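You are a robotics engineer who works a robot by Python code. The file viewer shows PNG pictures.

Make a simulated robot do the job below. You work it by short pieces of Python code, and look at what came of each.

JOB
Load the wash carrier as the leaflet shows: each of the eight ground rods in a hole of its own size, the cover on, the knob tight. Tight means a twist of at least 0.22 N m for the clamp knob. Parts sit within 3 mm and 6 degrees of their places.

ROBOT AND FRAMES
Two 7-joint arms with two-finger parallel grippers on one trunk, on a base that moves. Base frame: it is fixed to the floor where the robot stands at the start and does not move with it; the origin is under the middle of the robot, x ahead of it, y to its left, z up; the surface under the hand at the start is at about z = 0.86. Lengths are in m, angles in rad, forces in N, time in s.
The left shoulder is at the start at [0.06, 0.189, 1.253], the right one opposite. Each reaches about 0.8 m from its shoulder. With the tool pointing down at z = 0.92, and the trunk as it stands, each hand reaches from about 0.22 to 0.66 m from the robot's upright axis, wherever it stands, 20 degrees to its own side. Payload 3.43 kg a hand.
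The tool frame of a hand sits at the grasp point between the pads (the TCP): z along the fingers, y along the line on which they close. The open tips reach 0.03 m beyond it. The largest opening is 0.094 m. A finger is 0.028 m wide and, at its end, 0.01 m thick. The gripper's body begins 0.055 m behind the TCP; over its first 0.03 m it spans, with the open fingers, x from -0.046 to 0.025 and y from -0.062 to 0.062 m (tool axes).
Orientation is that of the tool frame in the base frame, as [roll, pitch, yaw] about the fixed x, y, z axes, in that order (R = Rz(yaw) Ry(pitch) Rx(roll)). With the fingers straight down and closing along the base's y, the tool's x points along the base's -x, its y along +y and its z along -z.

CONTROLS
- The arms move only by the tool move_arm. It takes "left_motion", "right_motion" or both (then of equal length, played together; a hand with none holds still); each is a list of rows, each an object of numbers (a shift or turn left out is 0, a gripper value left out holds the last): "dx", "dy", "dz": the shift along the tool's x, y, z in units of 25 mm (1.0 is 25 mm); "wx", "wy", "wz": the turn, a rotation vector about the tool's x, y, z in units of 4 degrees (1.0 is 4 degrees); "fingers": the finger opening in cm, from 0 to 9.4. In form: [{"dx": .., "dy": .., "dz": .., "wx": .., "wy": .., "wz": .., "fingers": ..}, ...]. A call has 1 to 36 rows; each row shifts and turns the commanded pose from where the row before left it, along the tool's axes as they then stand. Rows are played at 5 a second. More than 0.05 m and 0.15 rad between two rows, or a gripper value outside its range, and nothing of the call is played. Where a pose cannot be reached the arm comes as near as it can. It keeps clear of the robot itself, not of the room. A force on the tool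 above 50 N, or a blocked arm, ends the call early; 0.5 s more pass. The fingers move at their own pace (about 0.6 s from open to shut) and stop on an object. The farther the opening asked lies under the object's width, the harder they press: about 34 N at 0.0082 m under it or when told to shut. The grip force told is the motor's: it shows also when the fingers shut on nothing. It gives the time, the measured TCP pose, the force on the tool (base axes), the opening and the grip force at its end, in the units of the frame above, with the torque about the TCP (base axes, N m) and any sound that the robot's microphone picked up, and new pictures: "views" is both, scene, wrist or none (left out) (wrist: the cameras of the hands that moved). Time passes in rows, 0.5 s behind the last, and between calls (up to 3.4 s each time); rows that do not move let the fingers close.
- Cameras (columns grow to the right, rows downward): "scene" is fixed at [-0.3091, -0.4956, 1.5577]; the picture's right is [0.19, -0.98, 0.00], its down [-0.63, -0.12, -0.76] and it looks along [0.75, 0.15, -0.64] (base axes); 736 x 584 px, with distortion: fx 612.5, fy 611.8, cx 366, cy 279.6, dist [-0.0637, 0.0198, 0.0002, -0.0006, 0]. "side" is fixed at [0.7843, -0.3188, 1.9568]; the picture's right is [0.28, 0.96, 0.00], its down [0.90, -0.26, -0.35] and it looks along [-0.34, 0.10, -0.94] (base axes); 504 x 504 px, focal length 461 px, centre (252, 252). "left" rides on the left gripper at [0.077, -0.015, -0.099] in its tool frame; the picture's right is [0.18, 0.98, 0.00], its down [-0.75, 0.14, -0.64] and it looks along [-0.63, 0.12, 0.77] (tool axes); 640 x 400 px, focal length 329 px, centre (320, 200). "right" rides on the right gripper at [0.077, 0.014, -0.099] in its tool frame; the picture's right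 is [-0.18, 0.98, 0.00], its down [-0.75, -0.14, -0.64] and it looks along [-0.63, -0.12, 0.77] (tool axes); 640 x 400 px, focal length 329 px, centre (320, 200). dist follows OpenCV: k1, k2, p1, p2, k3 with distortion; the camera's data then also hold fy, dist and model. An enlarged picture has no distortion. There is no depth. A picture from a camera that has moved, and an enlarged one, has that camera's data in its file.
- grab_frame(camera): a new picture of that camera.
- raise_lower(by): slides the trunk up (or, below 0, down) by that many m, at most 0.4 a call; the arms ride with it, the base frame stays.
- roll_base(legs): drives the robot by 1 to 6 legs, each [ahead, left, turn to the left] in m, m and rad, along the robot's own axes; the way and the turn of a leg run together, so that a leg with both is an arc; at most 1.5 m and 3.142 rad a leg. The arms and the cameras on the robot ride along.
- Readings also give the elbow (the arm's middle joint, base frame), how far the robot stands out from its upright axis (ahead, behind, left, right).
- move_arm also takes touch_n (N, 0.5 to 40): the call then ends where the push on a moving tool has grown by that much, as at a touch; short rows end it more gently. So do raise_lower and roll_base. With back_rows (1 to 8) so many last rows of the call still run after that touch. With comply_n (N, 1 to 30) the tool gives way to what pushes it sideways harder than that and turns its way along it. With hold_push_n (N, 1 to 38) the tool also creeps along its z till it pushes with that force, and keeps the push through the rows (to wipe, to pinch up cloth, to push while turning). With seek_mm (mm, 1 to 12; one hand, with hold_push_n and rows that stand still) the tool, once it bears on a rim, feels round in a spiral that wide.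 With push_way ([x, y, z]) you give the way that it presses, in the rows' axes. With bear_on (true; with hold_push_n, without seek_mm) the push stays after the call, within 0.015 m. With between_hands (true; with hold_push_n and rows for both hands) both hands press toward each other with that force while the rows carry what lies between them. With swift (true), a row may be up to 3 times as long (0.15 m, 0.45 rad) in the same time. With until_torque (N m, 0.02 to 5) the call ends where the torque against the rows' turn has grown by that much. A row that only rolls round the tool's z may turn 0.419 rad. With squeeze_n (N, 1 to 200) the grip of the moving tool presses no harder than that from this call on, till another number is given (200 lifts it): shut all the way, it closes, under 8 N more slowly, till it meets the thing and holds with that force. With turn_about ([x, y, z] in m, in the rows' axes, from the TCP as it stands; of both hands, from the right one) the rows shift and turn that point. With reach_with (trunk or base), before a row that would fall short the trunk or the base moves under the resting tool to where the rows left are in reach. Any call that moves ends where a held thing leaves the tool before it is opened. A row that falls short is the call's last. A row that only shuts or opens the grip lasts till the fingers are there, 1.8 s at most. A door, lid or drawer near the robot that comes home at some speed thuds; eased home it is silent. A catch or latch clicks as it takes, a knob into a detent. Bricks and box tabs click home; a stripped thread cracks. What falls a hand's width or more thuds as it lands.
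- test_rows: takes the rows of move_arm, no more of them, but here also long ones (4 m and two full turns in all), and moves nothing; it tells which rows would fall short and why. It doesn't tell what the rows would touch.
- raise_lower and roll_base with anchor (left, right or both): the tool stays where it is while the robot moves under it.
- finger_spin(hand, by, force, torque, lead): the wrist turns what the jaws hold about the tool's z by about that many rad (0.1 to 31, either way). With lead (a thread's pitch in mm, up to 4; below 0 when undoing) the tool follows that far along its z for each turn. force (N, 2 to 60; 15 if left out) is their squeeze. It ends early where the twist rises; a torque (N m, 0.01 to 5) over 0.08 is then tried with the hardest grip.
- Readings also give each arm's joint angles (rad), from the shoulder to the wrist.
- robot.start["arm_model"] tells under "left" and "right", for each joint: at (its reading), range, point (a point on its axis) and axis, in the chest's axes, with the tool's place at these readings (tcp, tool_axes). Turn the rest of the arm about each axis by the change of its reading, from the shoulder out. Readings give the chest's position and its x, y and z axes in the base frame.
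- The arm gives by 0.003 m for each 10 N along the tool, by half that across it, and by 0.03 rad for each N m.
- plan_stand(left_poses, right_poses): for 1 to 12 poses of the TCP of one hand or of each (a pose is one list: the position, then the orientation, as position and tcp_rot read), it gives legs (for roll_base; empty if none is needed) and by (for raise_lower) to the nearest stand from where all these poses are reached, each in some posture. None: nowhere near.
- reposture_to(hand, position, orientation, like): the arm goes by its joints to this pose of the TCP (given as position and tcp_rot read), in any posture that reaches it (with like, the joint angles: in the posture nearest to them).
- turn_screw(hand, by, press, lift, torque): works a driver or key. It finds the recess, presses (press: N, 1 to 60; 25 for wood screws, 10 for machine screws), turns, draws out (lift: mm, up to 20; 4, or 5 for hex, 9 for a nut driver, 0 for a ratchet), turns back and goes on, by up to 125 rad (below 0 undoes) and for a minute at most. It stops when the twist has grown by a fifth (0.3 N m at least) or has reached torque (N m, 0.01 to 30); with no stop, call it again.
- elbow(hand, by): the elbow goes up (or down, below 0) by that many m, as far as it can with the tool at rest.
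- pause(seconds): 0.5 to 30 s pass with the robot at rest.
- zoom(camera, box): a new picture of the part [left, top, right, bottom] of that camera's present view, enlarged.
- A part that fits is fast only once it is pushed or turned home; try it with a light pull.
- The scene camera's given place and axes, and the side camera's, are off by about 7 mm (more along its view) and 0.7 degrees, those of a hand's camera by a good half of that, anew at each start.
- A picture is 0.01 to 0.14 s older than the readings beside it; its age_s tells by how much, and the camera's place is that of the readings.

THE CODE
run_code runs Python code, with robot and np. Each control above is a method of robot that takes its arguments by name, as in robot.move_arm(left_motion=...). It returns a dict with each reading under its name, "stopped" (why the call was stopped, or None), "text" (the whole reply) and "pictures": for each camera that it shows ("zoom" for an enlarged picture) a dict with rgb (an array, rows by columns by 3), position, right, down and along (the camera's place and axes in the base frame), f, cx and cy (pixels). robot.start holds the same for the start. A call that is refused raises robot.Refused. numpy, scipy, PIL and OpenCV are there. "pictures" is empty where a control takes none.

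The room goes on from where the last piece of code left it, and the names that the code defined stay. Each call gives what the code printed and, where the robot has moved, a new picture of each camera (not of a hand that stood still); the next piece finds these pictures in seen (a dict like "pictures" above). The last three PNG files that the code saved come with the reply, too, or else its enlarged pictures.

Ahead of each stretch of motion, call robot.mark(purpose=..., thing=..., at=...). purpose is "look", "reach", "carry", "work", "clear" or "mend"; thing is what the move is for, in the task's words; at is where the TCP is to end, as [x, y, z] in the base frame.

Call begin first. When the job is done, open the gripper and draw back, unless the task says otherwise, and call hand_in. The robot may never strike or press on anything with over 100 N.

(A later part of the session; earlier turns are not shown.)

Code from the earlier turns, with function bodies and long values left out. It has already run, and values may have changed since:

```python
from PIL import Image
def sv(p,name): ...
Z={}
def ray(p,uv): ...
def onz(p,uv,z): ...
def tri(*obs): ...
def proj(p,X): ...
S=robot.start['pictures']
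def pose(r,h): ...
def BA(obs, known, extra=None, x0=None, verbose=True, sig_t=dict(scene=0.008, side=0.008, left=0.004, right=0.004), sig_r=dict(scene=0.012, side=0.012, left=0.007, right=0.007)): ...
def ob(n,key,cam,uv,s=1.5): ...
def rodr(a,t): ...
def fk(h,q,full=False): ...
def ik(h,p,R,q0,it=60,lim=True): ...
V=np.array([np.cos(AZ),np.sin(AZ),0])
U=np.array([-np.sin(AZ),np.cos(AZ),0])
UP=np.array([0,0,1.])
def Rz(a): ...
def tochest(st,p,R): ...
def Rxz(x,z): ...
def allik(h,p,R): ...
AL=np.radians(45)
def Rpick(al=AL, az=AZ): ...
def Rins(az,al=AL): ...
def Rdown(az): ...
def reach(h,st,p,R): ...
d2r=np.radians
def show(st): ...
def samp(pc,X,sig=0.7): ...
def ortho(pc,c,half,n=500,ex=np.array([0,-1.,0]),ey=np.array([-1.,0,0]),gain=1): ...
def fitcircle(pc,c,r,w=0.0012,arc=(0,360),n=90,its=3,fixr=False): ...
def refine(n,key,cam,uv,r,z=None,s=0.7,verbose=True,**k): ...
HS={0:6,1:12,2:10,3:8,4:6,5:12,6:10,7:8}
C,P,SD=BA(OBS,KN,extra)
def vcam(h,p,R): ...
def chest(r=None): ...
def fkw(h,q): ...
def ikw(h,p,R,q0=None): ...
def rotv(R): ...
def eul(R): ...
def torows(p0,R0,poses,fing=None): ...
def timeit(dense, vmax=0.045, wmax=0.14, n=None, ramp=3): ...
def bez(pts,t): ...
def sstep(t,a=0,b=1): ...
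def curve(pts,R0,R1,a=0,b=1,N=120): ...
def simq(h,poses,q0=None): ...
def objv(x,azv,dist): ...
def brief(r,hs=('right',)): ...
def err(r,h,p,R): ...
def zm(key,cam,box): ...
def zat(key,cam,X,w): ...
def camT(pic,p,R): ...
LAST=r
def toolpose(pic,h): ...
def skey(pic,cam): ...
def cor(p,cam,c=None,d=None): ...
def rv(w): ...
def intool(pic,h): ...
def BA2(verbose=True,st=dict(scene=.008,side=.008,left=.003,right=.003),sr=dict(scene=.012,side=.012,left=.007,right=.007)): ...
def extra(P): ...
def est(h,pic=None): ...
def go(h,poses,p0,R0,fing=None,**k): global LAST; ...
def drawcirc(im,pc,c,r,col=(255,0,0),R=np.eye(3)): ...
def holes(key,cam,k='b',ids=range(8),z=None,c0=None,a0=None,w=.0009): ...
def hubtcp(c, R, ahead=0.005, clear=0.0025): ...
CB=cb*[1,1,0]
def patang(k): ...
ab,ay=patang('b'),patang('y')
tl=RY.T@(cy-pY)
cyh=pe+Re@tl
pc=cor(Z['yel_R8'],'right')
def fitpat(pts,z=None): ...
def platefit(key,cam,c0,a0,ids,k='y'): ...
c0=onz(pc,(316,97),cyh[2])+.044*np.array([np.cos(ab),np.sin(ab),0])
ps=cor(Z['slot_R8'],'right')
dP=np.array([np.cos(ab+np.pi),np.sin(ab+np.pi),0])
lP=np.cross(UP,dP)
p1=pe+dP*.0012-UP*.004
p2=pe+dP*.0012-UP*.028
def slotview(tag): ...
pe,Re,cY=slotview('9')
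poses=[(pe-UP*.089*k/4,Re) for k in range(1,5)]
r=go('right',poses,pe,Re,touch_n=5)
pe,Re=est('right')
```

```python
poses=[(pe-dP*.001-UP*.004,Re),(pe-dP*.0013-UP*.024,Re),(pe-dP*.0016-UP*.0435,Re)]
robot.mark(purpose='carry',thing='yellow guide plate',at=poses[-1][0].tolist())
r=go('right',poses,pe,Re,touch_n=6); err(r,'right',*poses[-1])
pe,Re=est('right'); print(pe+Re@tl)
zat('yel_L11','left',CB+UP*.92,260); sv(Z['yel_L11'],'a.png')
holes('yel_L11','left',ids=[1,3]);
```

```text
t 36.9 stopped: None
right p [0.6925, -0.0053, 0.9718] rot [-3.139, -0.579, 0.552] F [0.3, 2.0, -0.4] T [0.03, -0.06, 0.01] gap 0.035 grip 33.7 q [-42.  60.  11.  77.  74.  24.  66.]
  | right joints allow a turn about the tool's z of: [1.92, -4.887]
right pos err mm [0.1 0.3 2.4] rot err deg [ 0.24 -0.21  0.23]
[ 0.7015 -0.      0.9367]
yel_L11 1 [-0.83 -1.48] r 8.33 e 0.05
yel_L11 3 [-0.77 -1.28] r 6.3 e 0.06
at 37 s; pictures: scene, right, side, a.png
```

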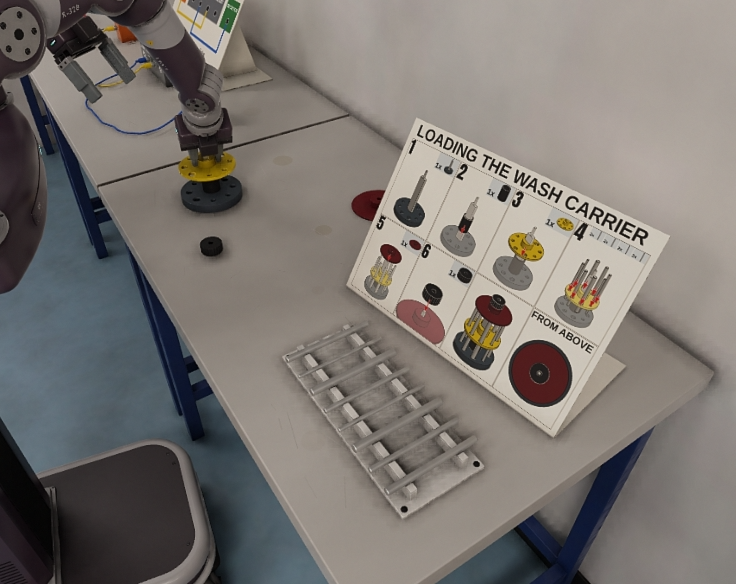

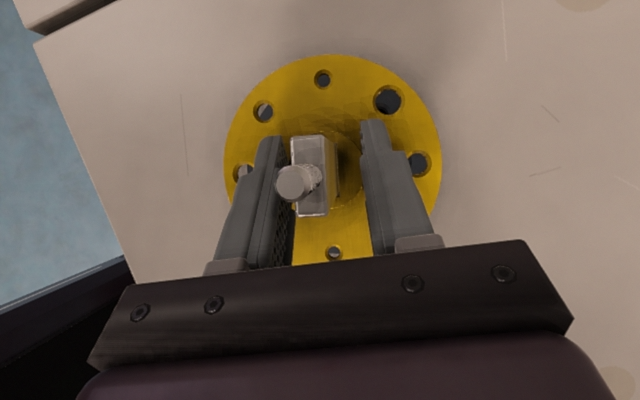

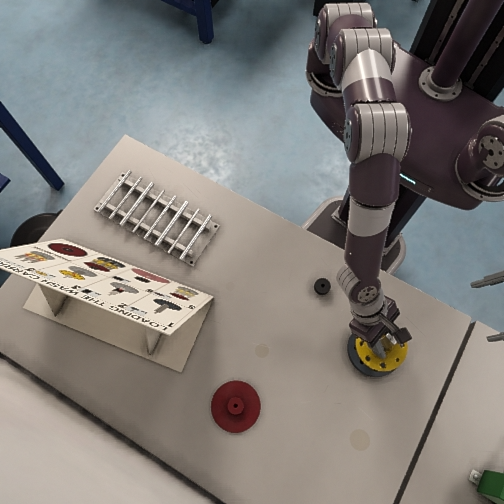

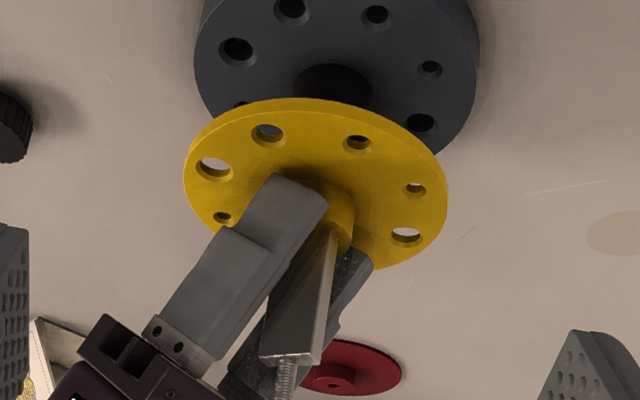

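```python
nn=np.array([P[f'n{i}'] for i in range(8)]); ff=np.array([P[f'f{i}'] for i in range(8)])
dd=(ff-nn).mean(0); print(np.degrees(np.arctan2(dd[1],dd[0])),np.linalg.norm(ff-nn,axis=1))
w=np.linalg.svd(nn[:,:2]-nn[:,:2].mean(0))[2][0]; print(np.degrees(np.arctan2(w[1],w[0])))
B=np.array([U,V,UP]).T
print(nn@B); print(ff@B); print(P['s0']@B,P['s1']@B,P['s2']@B)
zm('rkA_side','side',[140,185,224,269]); zm('rkB_side','side',[92,160,176,244])
zm('rkA_sc','scene',[275,325,398,422]); zm('rkB_sc','scene',[320,415,443,512])
sv(Z['rkA_sc'],'a.png'); sv(Z['rkB_sc'],'b.png')
Image.fromarray(np.hstack([ortho(cor(Z['rkB_side'],'side'),U*-.195+V*.46+UP*.888,.08,n=800,ex=-U,ey=-V),ortho(cor(Z['rkA_side'],'side'),U*-.055+V*.46+UP*.888,.08,n=800,ex=-U,ey=-V)][::-1])).save('c.png')
```

```text
-46.32978495386901 [0.1367 0.1366 0.1372 0.1372 0.1376 0.1379 0.1375 0.1379]
-136.67031011697608
[[ 0.0014  0.3913  0.8882]
 [-0.0348  0.3908  0.8858]
 [-0.0711  0.3902  0.8899]
 [-0.1064  0.3906  0.8869]
 [-0.1423  0.3902  0.8857]
 [-0.1791  0.39    0.8889]
 [-0.2145  0.39    0.8871]
 [-0.2501  0.39    0.8873]]
[[ 0.0013  0.5281  0.8882]
 [-0.0348  0.5275  0.8857]
 [-0.0705  0.5274  0.89  ]
 [-0.1063  0.5278  0.8869]
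 [-0.1424  0.5278  0.8857]
 [-0.1785  0.5279  0.889 ]
 [-0.2143  0.5276  0.8871]
 [-0.25    0.528   0.8873]]
[0.0226 0.4023 0.8669] [-0.2714  0.5157  0.8669] [0.0225 0.517  0.8668]
at 37 s; pictures: a.png, b.png, c.png
```

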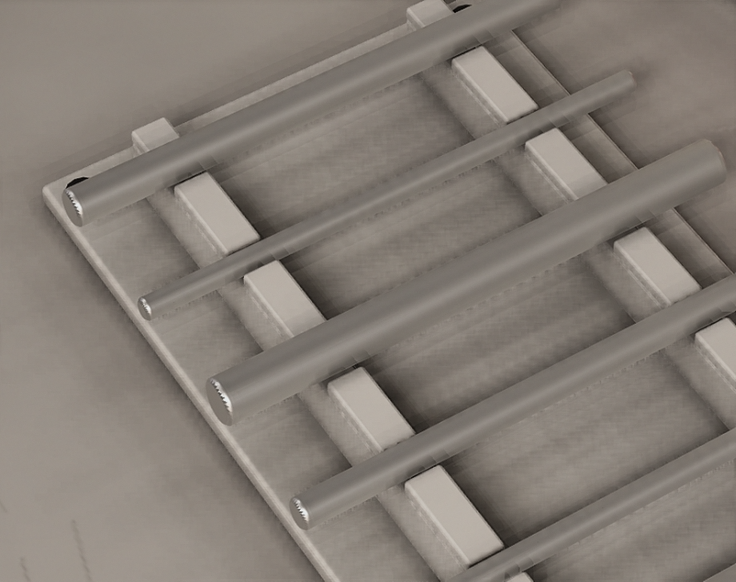

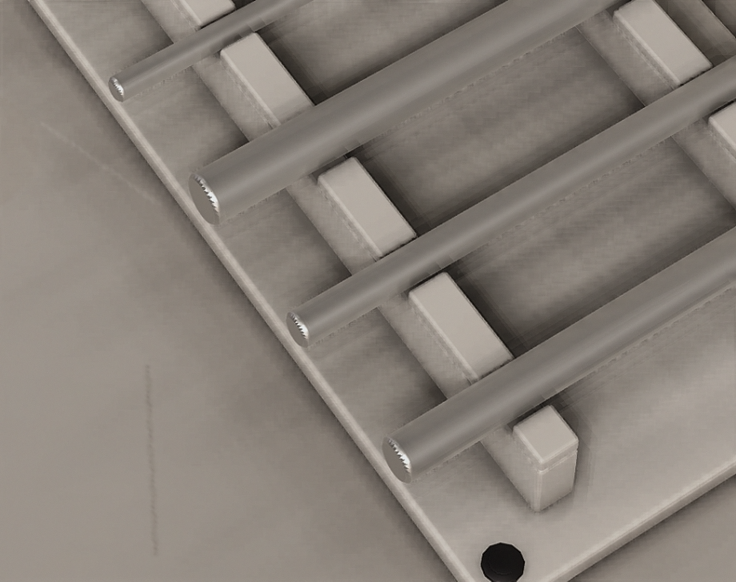

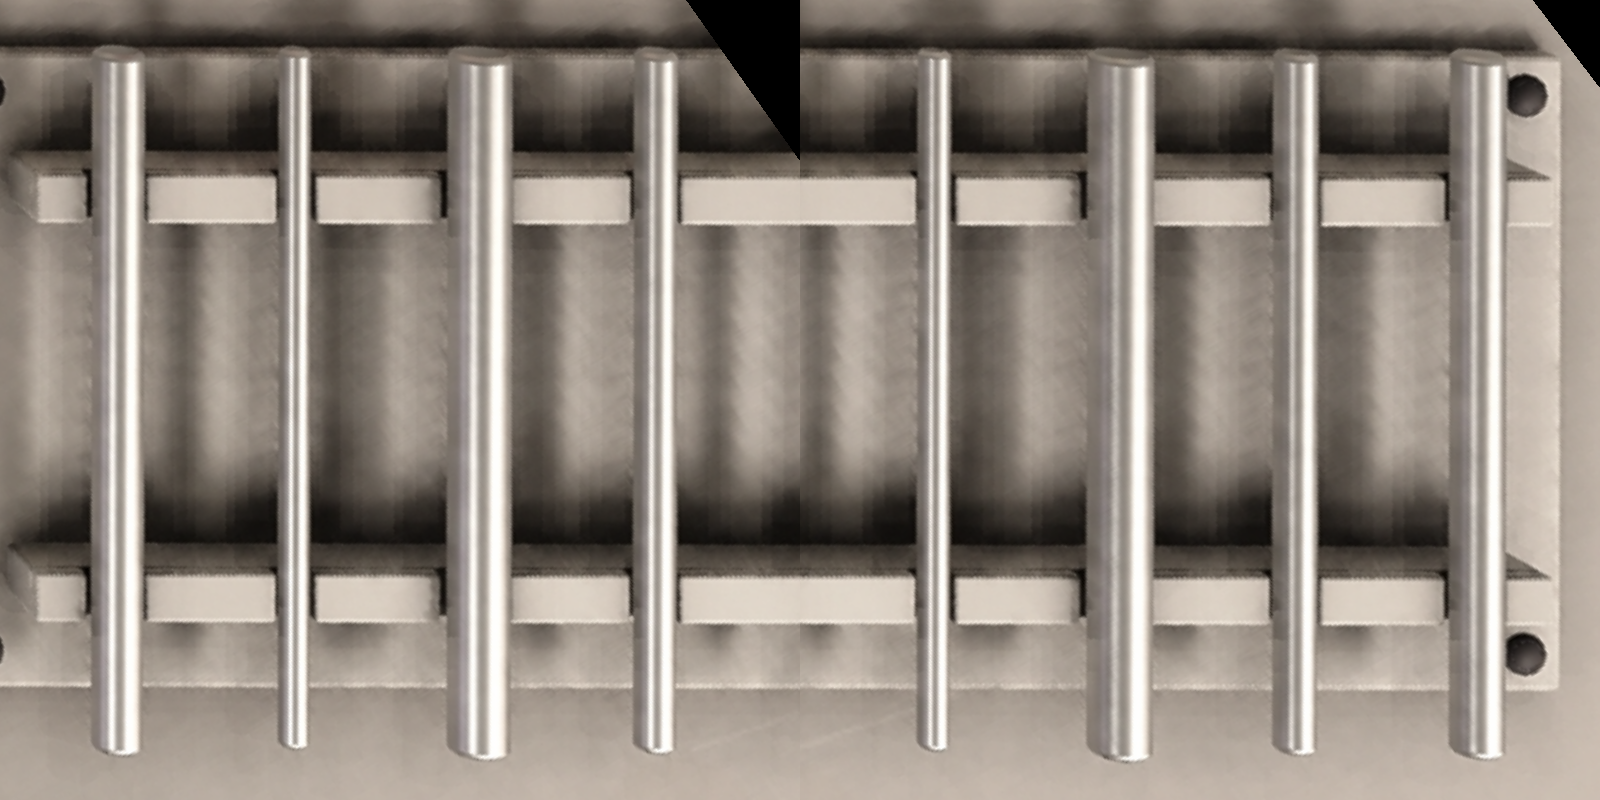

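```python
AZ=d2r(-46.45); V=np.array([np.cos(AZ),np.sin(AZ),0]); U=np.array([-np.sin(AZ),np.cos(AZ),0])
RD=[10,6,12,8,6,12,8,10]
n0=nn.mean(0)*[1,1,0]
NE=[n0+U*(3.5-i)*.036+UP*(0.8828+RD[i]/2e3) for i in range(8)]
print(np.round((np.array(NE)-nn)@B*1e3,1))
RK=Rpick(AL,AZ); AT=np.array([-np.sin(AL),0,np.cos(AL)])
def picktcp(e): return e+V*.0225+UP*.002-RK@[-.014,0,.03]
ET=RK.T@(NE[0]-picktcp(NE[0])); print('rod end in tool',ET)
def prepick(i): return picktcp(NE[i])-RK[:,2]*.035
q0=np.array(LAST['right_joint angles'])
sol=[q for q in ikw('right',prepick(1),RK) if q[5]<0]; print(np.degrees(sol)); q1=sol[0]
def blend(pts,Rfun,N=160): return [(bez(pts,t),Rfun(t)) for t in np.linspace(0,1,N)]
def jrot(h,qa,qb,Ra,Rb,a=0,b=1):
    Ea=rotv(fkw(h,qa)[1].T@Ra); Eb=rotv(fkw(h,qb)[1].T@Rb)
    def f(t):
        s=sstep(t,a,b); return fkw(h,qa+(qb-qa)*s)[1]@rv(Ea*(1-s)+Eb*s)
    return f
dH=np.array([np.cos(d2r(31)),np.sin(d2r(31)),0]); pp=prepick(1)
pts=[pe,pe-dH*.12+UP*.09,pe-dH*.2+UP*.14,pp+U*.15+UP*.14-V*.0,pp-RK[:,2]*.07+UP*.02,pp]
path=timeit(blend(pts,jrot('right',q0,q1,Re,RK,.12,.95)),vmax=.045)
print(len(path)); sq=simq('right',path)
for (p,R),q in zip(path,sq): print(np.round((p+.03*R[:,2])@B,3),np.round(q))
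print(robot.test_rows(right_motion=torows(pe,Re,path))['text'])
```

```text
[[ 0.  -0.8 -0.4]
 [ 0.2 -0.4  0. ]
 [ 0.5  0.2 -1.1]
 [-0.3 -0.2 -0.1]
 [-0.3  0.2  0.1]
 [ 0.5  0.4 -0.1]
 [-0.1  0.3 -0.3]
 [-0.5  0.3  0.5]]
rod end in tool [ 0.0033 -0.      0.0155]
[[ 38.6801  56.0866  26.704  117.5258 -37.9881 -59.895  -17.3624]]
22
[0.503 0.483 0.956] [-41.  62.   3.  85.  77.  25.  62.   0.]
[0.48  0.477 0.973] [-39.  56.   6.  90.  79.  25.  58.   0.]
[0.444 0.469 0.996] [-35.  48.  10.  95.  80.  27.  53.   0.]
[0.405 0.459 1.015] [-32.  40.  14. 100.  77.  25.  51.   0.]
[0.368 0.451 1.027] [-31.  33.  17. 105.  71.  20.  50.   0.]
[0.339 0.443 1.032] [-30.  28.  19. 108.  62.  15.  53.   0.]
[0.312 0.437 1.035] [-30.  24.  21. 110.  47.  10.  62.   0.]
[0.287 0.43  1.037] [-30.  21.  23. 112.  20.   7.  83.   0.]
[0.263 0.423 1.037] [-30.  19.  25. 115. -21.   6. 118.   0.]
[0.24  0.417 1.036] [-30.  17.  26. 117. -58.   7. 148.   0.]
[0.216 0.41  1.035] [-29.  16.  28. 119. -83.  10. 165.   0.]
[0.193 0.403 1.032] [-27.  13.  32. 120. -99.  12. 172.   0.]
[0.169 0.396 1.028] [ -25.    7.   41.  118. -109.   15.  172.    1.]
[0.146 0.39  1.023] [ -21.    1.   51.  116. -120.   17.  172.    3.]
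[0.121 0.383 1.016] [ -16.   -6.   60.  113. -134.   18.  172.   11.]
[0.096 0.376 1.008] [  -9.   -1.   57.  119. -158.   25.  172.   47.]
[0.07  0.37  0.998] [   1.   -1.   62.  118. -164.   30.  172.   33.]
[0.042 0.364 0.984] [  13.   10.   55.  125. -164.   44.  172.  101.]
[0.011 0.36  0.966] [  26.   16.   56.  126. -164.   55.  170.  182.]
[-0.02   0.362  0.939] [  37.   19.   63.  120. -164.   55.  165.  241.]
[-0.033  0.371  0.915] [  38.   27.   60.  116. -164.   55.  164.  251.]
[-0.035  0.378  0.903] [  37.   32.   58.  114. -164.   55.  164.  247.]
right hand would fall short: row 17, 18, 19, 20, 21 (row 17: joint 2, 7 at its end (1 is at the shoulder); short by 0.021 m and 0.087 rad; another posture of the arm reaches the last pose; with reach_with the robot looks for a place from which the rows are in reach)
at 37 s; pictures: scene, side
```

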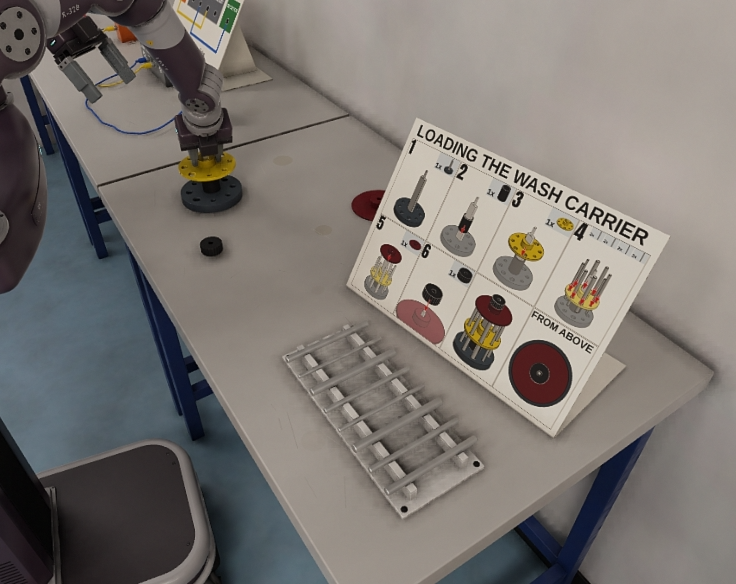

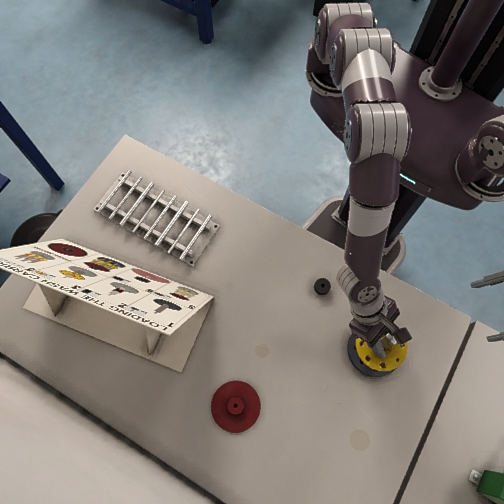

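```python
sc0=cor(S['scene'],'scene'); sd0=cor(S['side'],'side')
LA=tri((sc0,(347,287)),(sd0,(213,297)))[0]; LT=tri((sc0,(417,118)),(sd0,(169,337)))[0]; LB=tri((sc0,(555,436)),(sd0,(62,241)))[0]
print(LA@B,LT@B,LB@B)
def boxpts(x,y,z,n=3): return np.array([[a,b,c] for a in np.linspace(*x,n) for b in np.linspace(*y,n) for c in np.linspace(*z,n)])
def handpts(gap,h='right',rod=False):
    g=gap/2; s=1 if h=='right' else -1
    L=[boxpts((-.014,.014),(k*g,k*(g+.01)),(0,.03),4) for k in(1,-1)]+[boxpts((-.014,.014),(k*g,k*(g+.016)),(-.055,0),4) for k in(1,-1)]
    L+=[boxpts((-.025,.025),(-.06,.06),(-.11,-.058),5),boxpts((-.05,-.02),(-.018,.018),(-.11,-.06)),boxpts((.062,.105),(s*.014-.02,s*.014+.02),(-.13,-.088)),boxpts((-.045,.045),(-.045,.045),(-.25,-.11),4)]
    if rod: L.append(ET+np.linspace(0,.139,12)[:,None]*AT)
    return np.vstack(L)
def d_leaf(X):
    e1=LB-LA; l1=np.linalg.norm(e1); e1=e1/l1; e2=LT-LA; e2=e2-e1*(e2@e1); l2=np.linalg.norm(e2); e2/=l2
    Y=X-LA; Q=np.clip(Y@e1,0,l1)[:,None]*e1+np.clip(Y@e2,0,l2)[:,None]*e2; return np.linalg.norm(Y-Q,axis=1).min()
def d_cyl(X,c,r,z0,z1):
    dr=np.hypot(*(X-c)[:,:2].T)-r; dz=np.maximum(z0-X[:,2],X[:,2]-z1)
    return np.where((dr>0)|(dz>0),np.hypot(np.maximum(dr,0),np.maximum(dz,0)),np.maximum(dr,dz)).min()
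def d_box(Y,lo,hi):
    d=np.maximum(np.array(lo)-Y,Y-np.array(hi)); return np.where((d>0).any(1),np.linalg.norm(np.maximum(d,0),axis=1),d.max(1)).min()
def clear(p,R,H):
    X=p+H@R.T
    return np.round(1e3*np.array([d_leaf(X),d_box(X@B,(-.28,.39,.8),(.03,.53,.895)),d_cyl(X,CB,.065,.8,1.04),d_cyl(X,P['knob'],.02,.8,.885)])).astype(int)
pR=pe-dH*.10+UP*.07; qR=ikw('right',pR,Re,q0)[0]
pI=pp-RK[:,2]*.05+UP*.03; qI=ikw('right',pI,RK,q1)[0]; print(np.degrees(qR),np.degrees(qI))
H=handpts(.056)
for t in np.linspace(0,1,13):
    p,R,_=fkw('right',qR+(qI-qR)*t); print(np.round(p@B,3),clear(p,R,H))
```

```text
[0.1151 0.5641 0.8621] [0.1421 0.7151 1.123 ] [-0.2957  0.6345  0.8625]
[-31.7851  41.9133  12.9668  98.7327  77.6941  27.9551  52.5612] [ 45.9558  38.4121  33.0711 126.2759 -44.8119 -56.4117 -17.4696]
[0.401 0.46  1.042] [254 339  20 139]
[0.321 0.467 1.014] [200 270  98  92]
[0.245 0.466 0.993] [155 208 132  92]
[0.174 0.459 0.979] [111 134 173 142]
[0.111 0.447 0.97 ] [105  67 225 191]
[0.058 0.432 0.964] [122  35 279 203]
[0.015 0.416 0.961] [141  29 331 231]
[-0.017  0.398  0.959] [160  30 380 266]
[-0.039  0.381  0.958] [179  32 416 303]
[-0.05   0.364  0.96 ] [199  35 438 318]
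[-0.052  0.348  0.965] [218  47 451 330]
[-0.046  0.334  0.974] [236  65 452 333]
[-0.035  0.322  0.989] [255  85 451 326]
at 37 s; pictures: none, as the robot has not moved
```

```python
pR=pe-dH*.105+UP*.085; pI=pp-RK[:,2]*.05+UP*.05; qI=ikw('right',pI,RK,q1)[0]
path=timeit(curve([pe,pe-Re[:,2]*.02-dH*.02,pR],Re,Re),vmax=.04,ramp=2)
robot.mark(purpose='clear',thing='yellow guide plate',at=pR.tolist())
r=go('right',[(pe,Re)]+path,pe,Re,[4.6]+[None]*len(path))
assert r['stopped'] is None
robot.mark(purpose='reach',thing='6 mm ground rod',at=pp.tolist())
r=robot.reposture_to(hand='right',position=pI.tolist(),orientation=eul(RK).tolist(),like=qI.tolist()); LAST=r; brief(r); err(r,'right',pI,RK)
assert r['stopped'] is None
path=timeit(curve([pI,pp-RK[:,2]*.035,pp],RK,RK),vmax=.03,ramp=2)
r=go('right',path,pI,RK,[2.0]*len(path)); err(r,'right',pp,RK)
zm('pk_R12','right',[200,90,440,240]); sv(Z['pk_R12'],'a.png')
zat('car_L12','left',CB+UP*.93,260); sv(Z['car_L12'],'b.png')
zm('car_side12','side',[335,307,419,391]); sv(Z['car_side12'],'c.png')
```

```text
t 38.8 stopped: None
right p [0.602, -0.0591, 1.0561] rot [-3.139, -0.579, 0.55] F [-0.2, -0.3, -1.0] T [0.03, 0.0, 0.0] gap 0.0458 grip 0.0 q [-32.  37.  18.  98.  74.  28.  56.]
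  | right joints allow a turn about the tool's z of: [2.094, -4.538]
t 41.5 stopped: None
right p [0.1963, -0.2573, 1.0095] rot [-3.137, 0.788, 2.33] F [-0.8, 0.0, 0.3] T [-0.03, 0.04, -0.02] gap 0.0458 grip 0.0 q [ 45.  30.  38. 126. -46. -54. -15.]
right pos err mm [-0.6 -0.5  0.3] rot err deg [-0.24  0.03 -0.24]
t 43.0 stopped: None
right p [0.2203, -0.2817, 0.9236] rot [-3.14, 0.784, 2.33] F [0.6, 0.0, 0.4] T [0.0, 0.03, 0.03] gap 0.0195 grip 0.0 q [ 38.  46.  41. 110. -39. -58. -15.]
  | right joints allow a turn about the tool's z of: [3.316, -2.967]
right pos err mm [-0.9  0.8 -0.3] rot err deg [ 0.01  0.1  -0.12]
at 43 s; pictures: scene, right, side, a.png, b.png, c.png
```

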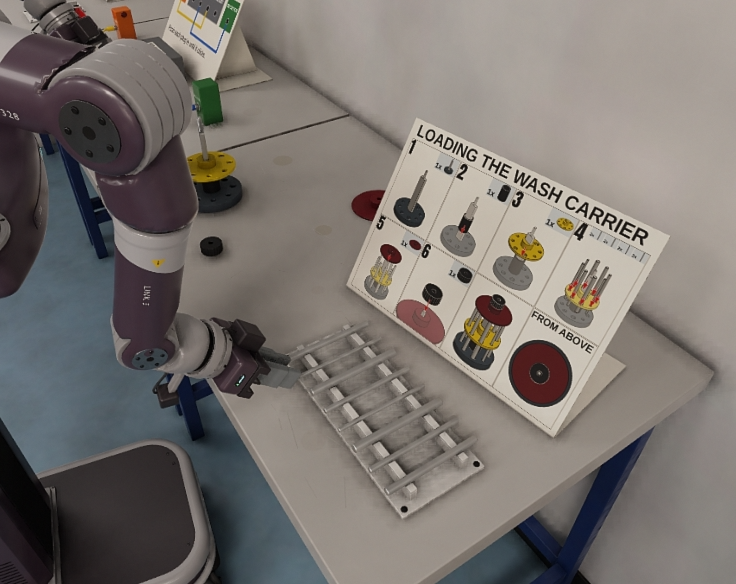

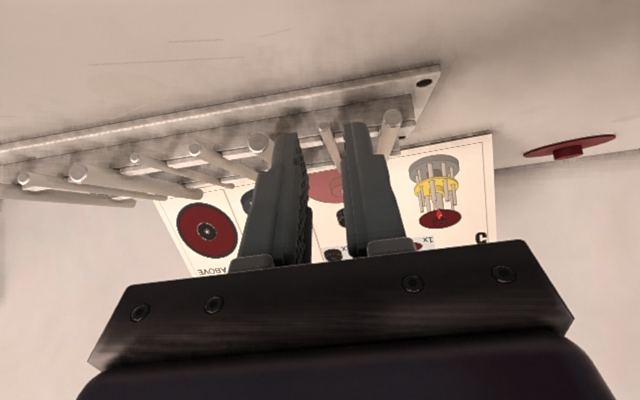

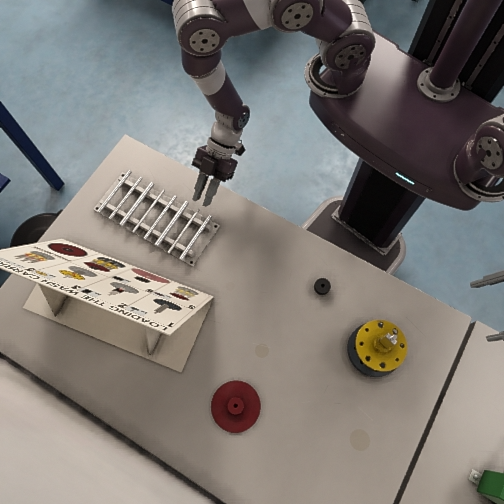

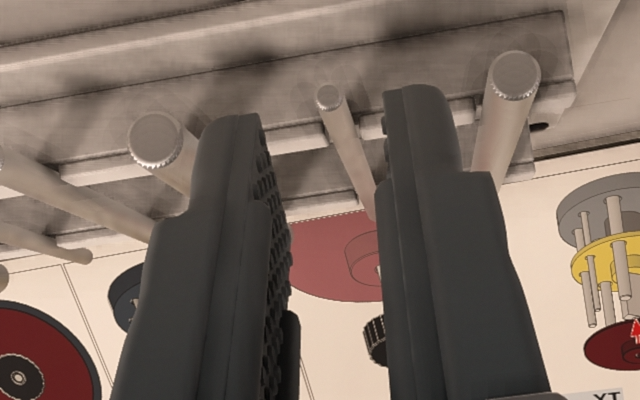

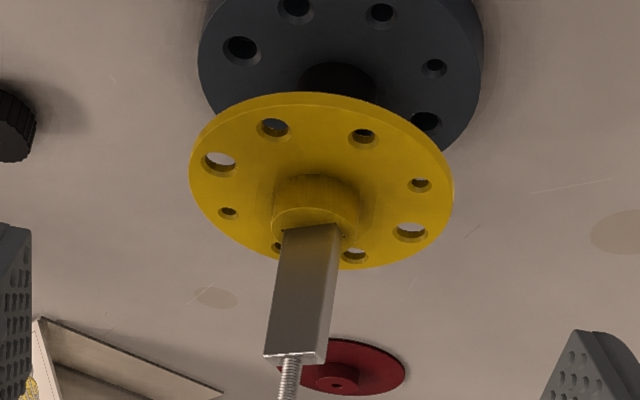

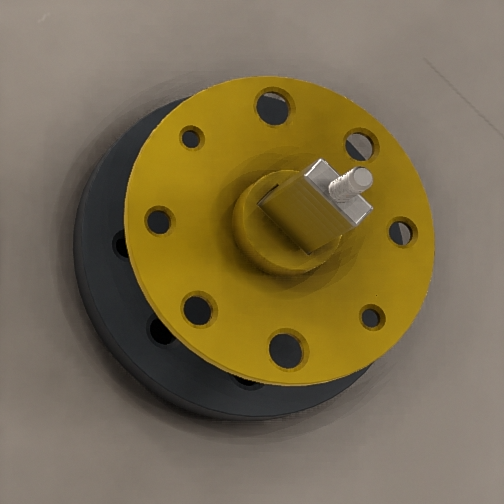

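```python
for z in (.935,.937,.939):
    print(z); platefit('car_side12','side',CB+UP*z,ab,range(8)); platefit('car_L12','left',CB+UP*z,ab,[0,1,2,3,4,5])
holes('car_L12','left',ids=[1,3,4]);
def reframe(pc,M):  # coordinates X' = M.T X
    q=dict(pc)
    for k in('position','right','down','along'): q[k]=M.T@np.array(pc[k])
    return q
MR=np.array([-U,UP,-V]).T; print(np.linalg.det(MR))
def rodend(key,i,uv=None,dv=.0007):
    pc=reframe(cor(Z[key],'right'),MR); c0=MR.T@(NE[i]+V*dv)
    if uv is not None: c0=onz(pc,uv,c0[2])
    c,rr,e=fitcircle(pc,c0,RD[i]/2e3,w=.0006,its=4,arc=(200,380)); 
    c2,r2,e2=fitcircle(pc,c0+[0,0,dv],RD[i]/2e3-.0007,w=.0005,its=4)
    print(i,'outer',np.round((MR@c-NE[i])@B*1e3,2),round(rr*1e3,2),round(e,2),'face',np.round((MR@c2-NE[i])@B*1e3,2),round(r2*1e3,2),round(e2,2),'pred',proj(cor(Z[key],'right'),NE[i]))
    return MR@c,MR@c2
for i,uv in ((0,(515,75)),(1,(329,97)),(2,(155,140))): rodend('pk_R12',i,uv)
pe,Re=est('right'); print((pe-pp)@B*1e3,np.degrees(rotv(Re@RK.T)))
pcR=cor(Z['pk_R12'],'right')
Image.fromarray(np.hstack([ortho(pcR,NE[i],.01,n=400,ex=-U,ey=-UP) for i in range(3)])).save('a.png')
```

```text
0.935
car_side12 centre [0.6999 0.0005 0.935 ] rel [-0.19  0.49] ang 0.01 scale 1.0013 res 0.04
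car_L12 centre [ 0.6999 -0.0032  0.935 ] rel [-0.21 -3.27] ang -0.01 scale 1.0075 res 0.19
0.937
car_side12 centre [ 0.7    -0.0001  0.937 ] rel [-0.03 -0.13] ang 0.01 scale 0.9993 res 0.04
car_L12 centre [ 0.6999 -0.0003  0.937 ] rel [-0.13 -0.32] ang -0.01 scale 0.9977 res 0.2
0.939
car_side12 centre [ 0.7002 -0.0007  0.939 ] rel [ 0.13 -0.75] ang 0.01 scale 0.9973 res 0.04
car_L12 centre [0.7    0.0027 0.939 ] rel [-0.05  2.63] ang -0.01 scale 0.9879 res 0.19
car_L12 1 [ 0.11 -0.26] r 8.31 e 0.05
car_L12 3 [-0.03 -0.25] r 6.28 e 0.06
car_L12 4 [-0.06 -0.3 ] r 5.26 e 0.06
0.9999999999999999
0 outer [ 0.99  0.7  -1.23] 5.05 0.02 face [ 1.38  0.   -1.35] 4.53 0.06 pred [509.9613  81.6165]
1 outer [ 1.03  0.7  -1.47] 2.14 0.02 face [ 1.12  0.   -1.18] 2.18 0.03 pred [322.8107 102.1117]
2 outer [ 1.53  0.7  -0.95] 5.82 0.08 face [ 1.22  0.   -0.97] 5.38 0.06 pred [147.9698 145.7612]
[ 1.5528 -1.0065 -0.6913] [-0.1571  0.0041 -0.1268]
at 43 s; pictures: a.png
```

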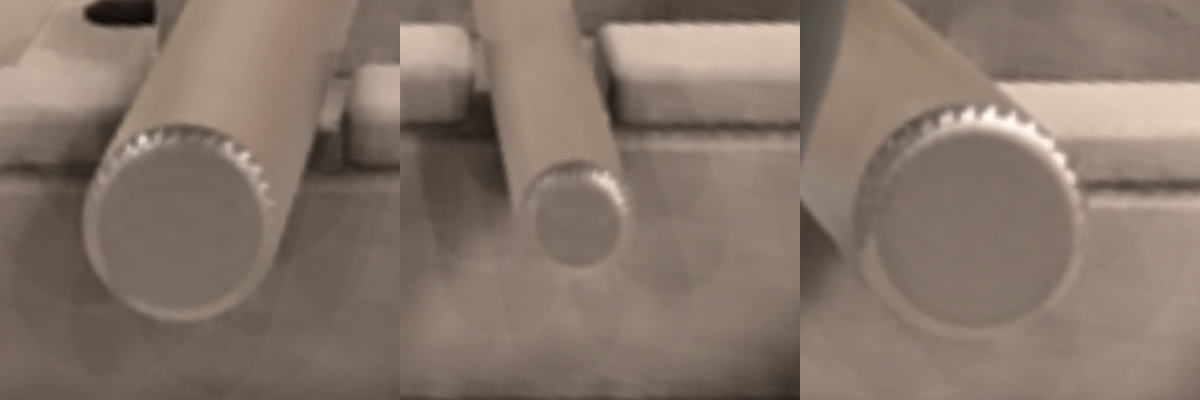

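```python
from scipy.interpolate import BSpline
CC=CB+np.array([-.0001,-.0002,0]); ZY=.9369; ZB=.8811; RL=.139
def HP(i,z=0): return CC+.044*np.array([np.cos(ab-i*np.pi/4),np.sin(ab-i*np.pi/4),0])+UP*z
def instcp(i,R,ztip,et=None,at=None): 
    et=ET if et is None else et; at=AT if at is None else at
    return HP(i,ztip)-R@(et+RL*at)
SEATED=[]
def ik2(h,p,R,q0):
    q,e=ikw(h,p,R,q0)
    if e>1e-3: print('  ik err',e,np.round(np.degrees(q)))
    return q
def jspline(h,way,qs,N=200):
    qs=np.array(qs); n=len(qs); k=min(3,n-1)
    kn=np.concatenate([[0]*k,np.linspace(0,1,n-k+1),[1]*k]); sp=BSpline(kn,qs,k)
    res=[]
    for (p,R),q in ((way[0],qs[0]),(way[-1],qs[-1])):
        pf,Rf,_=fkw(h,q); res.append((p-pf,rotv(R@Rf.T)))
    out=[]
    for t in np.linspace(0,1,N):
        p,R,_=fkw(h,sp(t)); out.append((p+res[0][0]*(1-t)+res[1][0]*t,rv(res[0][1]*(1-t)+res[1][1]*t)@R))
    return out
def d_car(X):
    Y=(X-CC)@np.array([dP,lP,UP]).T
    d=[d_box(Y,(-.012,-.005,.8),(.012,.005,1.014)),d_cyl(X,CC,.004,.8,1.039),d_cyl(X,CC,.018,.8,.953),d_cyl(X,CC,.058,.8,ZY)]
    return min(d+[d_cyl(X,HP(i),HS[i]/2e3,.8,1.01) for i in SEATED])
def d_left(X):
    p,R=pose(LAST,'left'); Y=(X-p)@R
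    return min(d_box(Y,(-.014,-.063,-.06),(.014,.063,.03)),d_box(Y,(-.05,-.09,-.25),(.1,.09,-.055)))
def clear(p,R,H):
    X=p+H@R.T
    return np.round(1e3*np.array([d_leaf(X),d_box(X@B,(-.28,.39,.8),(.03,.53,.895)),d_car(X),d_cyl(X,P['knob'],.02,.8,.885),d_left(X)])).astype(int)
def report(path,H,q0=None,full=True):
    sq=simq('right',path,q0); cl=np.array([clear(p,R,H) for p,R in path])
    if full:
        for (p,R),q,c in zip(path,sq,cl): print(np.round(p@B,3),'tip',np.round((p+R@(ET+RL*AT))@B,3),np.round(q).astype(int),c)
    print(len(path),'rows; q6 max',sq[:,5].max().round(),'|q7| max',np.abs(sq[:,6]).max().round(),'ik',sq[:,7].max().round(1),'min clear (leaflet,rack,carrier,knob,left)',cl[3:-2].min(0))
QINS={-36:np.radians([-63,50,5,88,90,-28,120]),25:np.radians([-40,50,8,92,-85,-32,-130])}
def carrypath(p0,R0,hi,az,ztip=ZY+.008,side=None,qp=None,extra=None):
    R=Rins(d2r(az)); p=instcp(hi,R,ztip); dz=np.array([np.cos(d2r(az)),np.sin(d2r(az)),0])
    side=-U*.07 if side is None else side
    way=[(p0,R0),(p0+UP*.035,R0),(p0+UP*.12+U*.03,R0),(p+side+UP*.04,R),(p+side*.15+UP*.03,R),(p,R)]
    qs=[]; q=np.array(LAST['right_joint angles']) if qp is None else qp
    for k,(a,b) in enumerate(way):
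        if k==3: q=QINS[-36 if az<0 else 25]
        q=ik2('right',a,b,q); qs.append(q)
    if extra is not None: qs.insert(3,(qs[2]+qs[3])/2+d2r(np.array(extra)))
    return timeit(jspline('right',way,qs),vmax=.047,wmax=.142),p,R
pk=picktcp(NE[1]+U*.00115-UP*.00115)
path,pT,RT=carrypath(pk,RK,4,-36,side=-U*.08+V*.04)
report(path,handpts(.006,rod=True))
```

```text
[-0.033  0.383  0.914] tip [-0.034  0.531  0.9  ] [ 34  58  25 115 -35 -59 -14   0] [ 69  -6 439 301 554]
[-0.031  0.389  0.944] tip [-0.034  0.537  0.93 ] [ 32  50  27 118 -34 -56 -11   0] [ 80  18 438 304 548]
[-0.026  0.412  0.979] tip [-0.046  0.558  0.964] [ 26  42  28 119 -26 -53  -2   0] [ 81  52 429 301 533]
[-0.02   0.435  0.996] tip [-0.059  0.577  0.983] [ 20  38  28 119 -19 -50   6   0] [ 75  69 416 297 516]
[-0.013  0.456  1.01 ] tip [-0.068  0.594  0.998] [ 15  37  27 118 -12 -48  13   0] [ 70  82 403 274 492]
[-0.003  0.477  1.021] tip [-0.072  0.607  1.01 ] [ 10  36  26 117  -5 -46  20   0] [ 66  92 375 255 470]
[0.01  0.495 1.031] tip [-0.072  0.618  1.019] [  6  35  25 115   1 -44  27   0] [ 61 102 350 242 450]
[0.026 0.512 1.04 ] tip [-0.068  0.626  1.026] [  2  35  24 114   8 -43  33   0] [ 58 111 327 234 429]
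[0.043 0.527 1.049] tip [-0.06   0.632  1.031] [ -2  35  23 113  14 -41  39   0] [ 54 121 308 230 410]
[0.063 0.54  1.057] tip [-0.047  0.636  1.034] [ -6  35  22 111  20 -40  44   0] [ 49 134 294 225 395]
[0.085 0.552 1.064] tip [-0.031  0.639  1.034] [-10  35  21 110  25 -39  50   0] [ 45 151 281 226 381]
[0.109 0.562 1.071] tip [-0.01   0.64   1.032] [-14  35  20 108  31 -37  55   0] [ 39 168 266 233 364]
[0.135 0.57  1.077] tip [0.014 0.64  1.028] [-18  36  19 107  36 -36  60   0] [ 34 172 252 240 346]
[0.162 0.576 1.083] tip [0.042 0.639 1.022] [-21  36  18 105  42 -35  66   0] [ 28 168 236 230 319]
[0.19  0.58  1.088] tip [0.075 0.637 1.016] [-25  36  17 104  47 -34  70   0] [ 22 167 224 225 293]
[0.22  0.582 1.093] tip [0.11  0.633 1.008] [-28  37  16 102  53 -33  75   0] [ 16 173 216 225 269]
[0.252 0.581 1.098] tip [0.15  0.627 1.001] [-32  37  15 101  58 -31  80   0] [ 26 187 202 218 248]
[0.284 0.579 1.102] tip [0.192 0.62  0.994] [-36  38  13  99  63 -30  85   0] [ 67 211 174 217 228]
[0.318 0.574 1.107] tip [0.239 0.611 0.987] [-39  39  12  98  69 -30  89   0] [114 242 148 222 212]
[0.354 0.567 1.111] tip [0.288 0.6   0.982] [-43  39  11  96  74 -29  94   0] [164 281 128 200 197]
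[0.391 0.557 1.115] tip [0.341 0.585 0.978] [-47  40  10  94  80 -28  98   0] [219 326 103 182 174]
[0.431 0.543 1.118] tip [0.397 0.567 0.976] [-51  41   8  93  86 -28 102   0] [277 378  90 175 143]
[0.473 0.524 1.12 ] tip [0.456 0.544 0.975] [-55  43   7  90  92 -27 106   0] [340 434  43 185 106]
[0.515 0.502 1.117] tip [0.512 0.517 0.97 ] [-60  45   5  88  97 -28 110   0] [387 483  24 207  71]
[0.539 0.487 1.105] tip [0.541 0.501 0.958] [-63  49   4  86  99 -29 112   0] [410 498  21 220  44]
[0.546 0.483 1.093] tip [0.549 0.496 0.945] [-64  51   3  85  98 -29 114   0] [416 498   8 221  30]
26 rows; q6 max -27.0 |q7| max 114.0 ik 0.0 min clear (leaflet,rack,carrier,knob,left) [ 16  69  24 175  71]
at 43 s; pictures: none, as the robot has not moved
```

```python
for ex in [(0,-12,8,14,0,0,0),(-8,-20,10,16,0,0,0),(-12,-18,10,16,-10,0,-10)]:
    path,pT,RT=carrypath(pk,RK,4,-36,side=-U*.08+V*.04,extra=ex); report(path,handpts(.006,rod=True),full=False)
report(path,handpts(.006,rod=True))
app=timeit(curve([pe,pk],Re,RK),vmax=.014,ramp=2)
print(robot.test_rows(right_motion=torows(pe,Re,app+path))['text'])
```

```text
27 rows; q6 max -26.0 |q7| max 114.0 ik 0.0 min clear (leaflet,rack,carrier,knob,left) [ 61  79  23 158  71]
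27 rows; q6 max -26.0 |q7| max 114.0 ik 0.0 min clear (leaflet,rack,carrier,knob,left) [ 71  87  22 162  70]
27 rows; q6 max -26.0 |q7| max 114.0 ik 0.0 min clear (leaflet,rack,carrier,knob,left) [ 58  86  22 163  70]
[-0.033  0.383  0.913] tip [-0.033  0.53   0.9  ] [ 34  58  25 115 -35 -59 -14   0] [ 69  -6 439 301 554]
[-0.029  0.386  0.943] tip [-0.03   0.534  0.929] [ 32  50  27 118 -35 -57 -12   0] [ 81  17 437 303 546]
[-0.011  0.396  0.983] tip [-0.017  0.544  0.968] [ 27  40  30 122 -31 -54  -6   0] [ 90  57 426 297 526]
[0.017 0.414 1.014] tip [0.    0.56  0.997] [ 18  31  31 124 -23 -50   3   0] [ 89  86 397 283 491]
[0.049 0.432 1.033] tip [0.017 0.575 1.015] [  9  26  32 125 -14 -47  12   0] [ 82 105 367 264 457]
[0.076 0.447 1.046] tip [0.03  0.586 1.027] [  1  24  32 124  -6 -44  20   0] [ 77 123 343 238 418]
[0.101 0.459 1.056] tip [0.042 0.593 1.036] [ -5  22  31 124   2 -42  27   0] [ 74 143 310 222 380]
[0.124 0.469 1.064] tip [0.054 0.598 1.041] [-11  22  30 123   8 -41  34   0] [ 71 159 284 215 348]
[0.145 0.479 1.072] tip [0.065 0.6   1.044] [-15  22  29 121  14 -39  40   0] [ 69 168 263 211 322]
[0.165 0.487 1.078] tip [0.077 0.601 1.045] [-19  22  28 120  20 -38  45   0] [ 67 173 246 209 301]
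[0.184 0.495 1.083] tip [0.089 0.601 1.044] [-23  22  27 118  26 -36  51   0] [ 65 175 226 215 285]
[0.203 0.502 1.088] tip [0.102 0.6   1.041] [-26  23  26 117  31 -35  56   0] [ 62 177 211 219 274]
[0.221 0.508 1.093] tip [0.118 0.598 1.037] [-29  24  25 115  36 -34  61   0] [ 60 180 199 212 260]
[0.24  0.513 1.097] tip [0.135 0.595 1.031] [-32  25  24 113  41 -33  65   0] [ 58 184 185 210 250]
[0.259 0.518 1.101] tip [0.155 0.592 1.025] [-34  26  22 111  46 -32  70   0] [ 64 191 177 212 244]
[0.278 0.522 1.104] tip [0.177 0.588 1.018] [-37  27  21 110  51 -31  75   0] [ 76 201 174 216 236]
[0.299 0.526 1.108] tip [0.202 0.584 1.011] [-39  28  19 108  56 -30  79   0] [ 94 215 174 215 219]
[0.319 0.528 1.111] tip [0.23  0.579 1.004] [-41  30  18 106  60 -29  83   0] [118 233 154 214 206]
[0.341 0.53  1.114] tip [0.26  0.574 0.998] [-43  31  17 104  65 -28  88   0] [146 256 137 196 195]
[0.364 0.531 1.116] tip [0.293 0.569 0.992] [-45  33  15 102  70 -28  92   0] [178 283 125 179 185]
[0.387 0.53  1.119] tip [0.329 0.563 0.987] [-48  34  13  99  75 -27  96   0] [213 314 117 168 178]
[0.413 0.528 1.121] tip [0.368 0.556 0.983] [-50  36  12  97  80 -27 100   0] [252 350 105 163 162]
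[0.441 0.524 1.124] tip [0.411 0.547 0.981] [-53  38  10  95  85 -26 103   0] [296 390  72 168 137]
[0.475 0.515 1.125] tip [0.46  0.534 0.978] [-56  41   8  92  91 -27 107   0] [346 438  43 183 107]
[0.516 0.499 1.12 ] tip [0.515 0.514 0.972] [-60  45   5  88  98 -28 110   0] [389 485  22 209  70]
[0.539 0.487 1.105] tip [0.541 0.5   0.957] [-63  49   4  86  99 -29 112   0] [410 498  21 220  43]
[0.546 0.483 1.093] tip [0.549 0.496 0.945] [-64  51   3  85  98 -29 114   0] [416 498   8 221  30]
27 rows; q6 max -26.0 |q7| max 114.0 ik 0.0 min clear (leaflet,rack,carrier,knob,left) [ 58  86  22 163  70]
every row is in reach
at 43 s; pictures: scene, side
```

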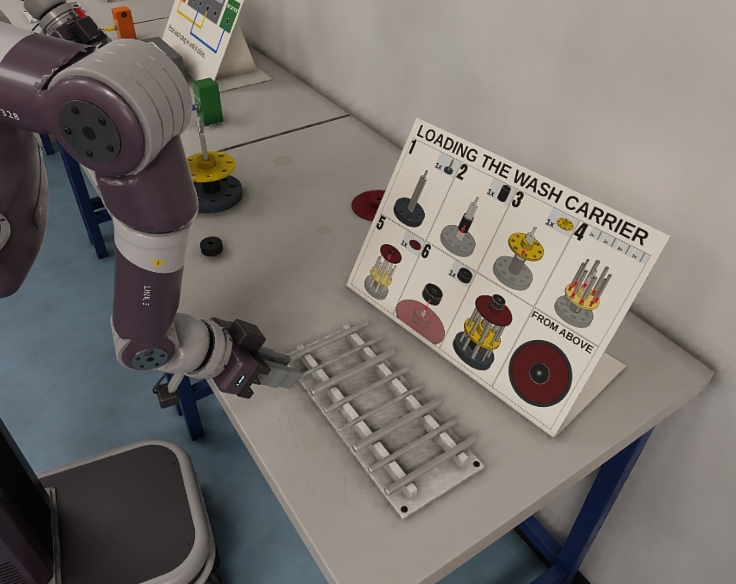

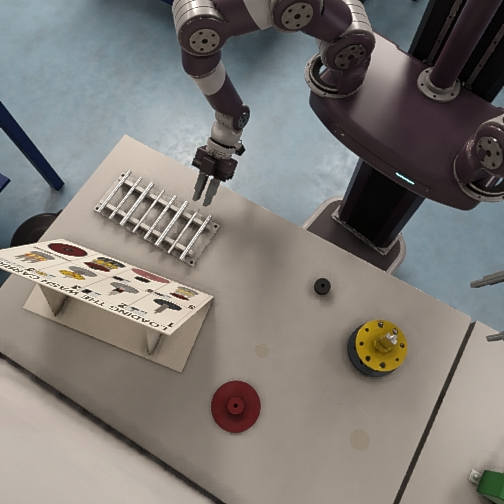

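```python
robot.mark(purpose='reach',thing='6 mm ground rod',at=pk.tolist())
r=go('right',app+[app[-1]],pe,Re,[1.6]*len(app)+[0]); err(r,'right',pk,RK)
zm('g_R13','right',[265,100,385,175]); sv(Z['g_R13'],'a.png')
zat('g_sc13','scene',NE[1]+V*.04,140); sv(Z['g_sc13'],'b.png')
zat('g_sd13','side',NE[1]+V*.04,84); sv(Z['g_sd13'],'c.png')
```

```text
t 44.6 stopped: None
right p [0.2387, -0.3008, 0.8987] rot [3.141, 0.784, 2.33] F [0.9, 0.7, 0.1] T [0.03, 0.02, -0.01] gap 0.0048 grip 34.2 q [ 34.  52.  40. 103. -36. -56. -12.]
  | right joints allow a turn about the tool's z of: [3.142, -3.142]
right pos err mm [-0.4 -1.2  0.7] rot err deg [ 0.07  0.04 -0.03]
at 45 s; pictures: scene, right, side, a.png, b.png, c.png
```

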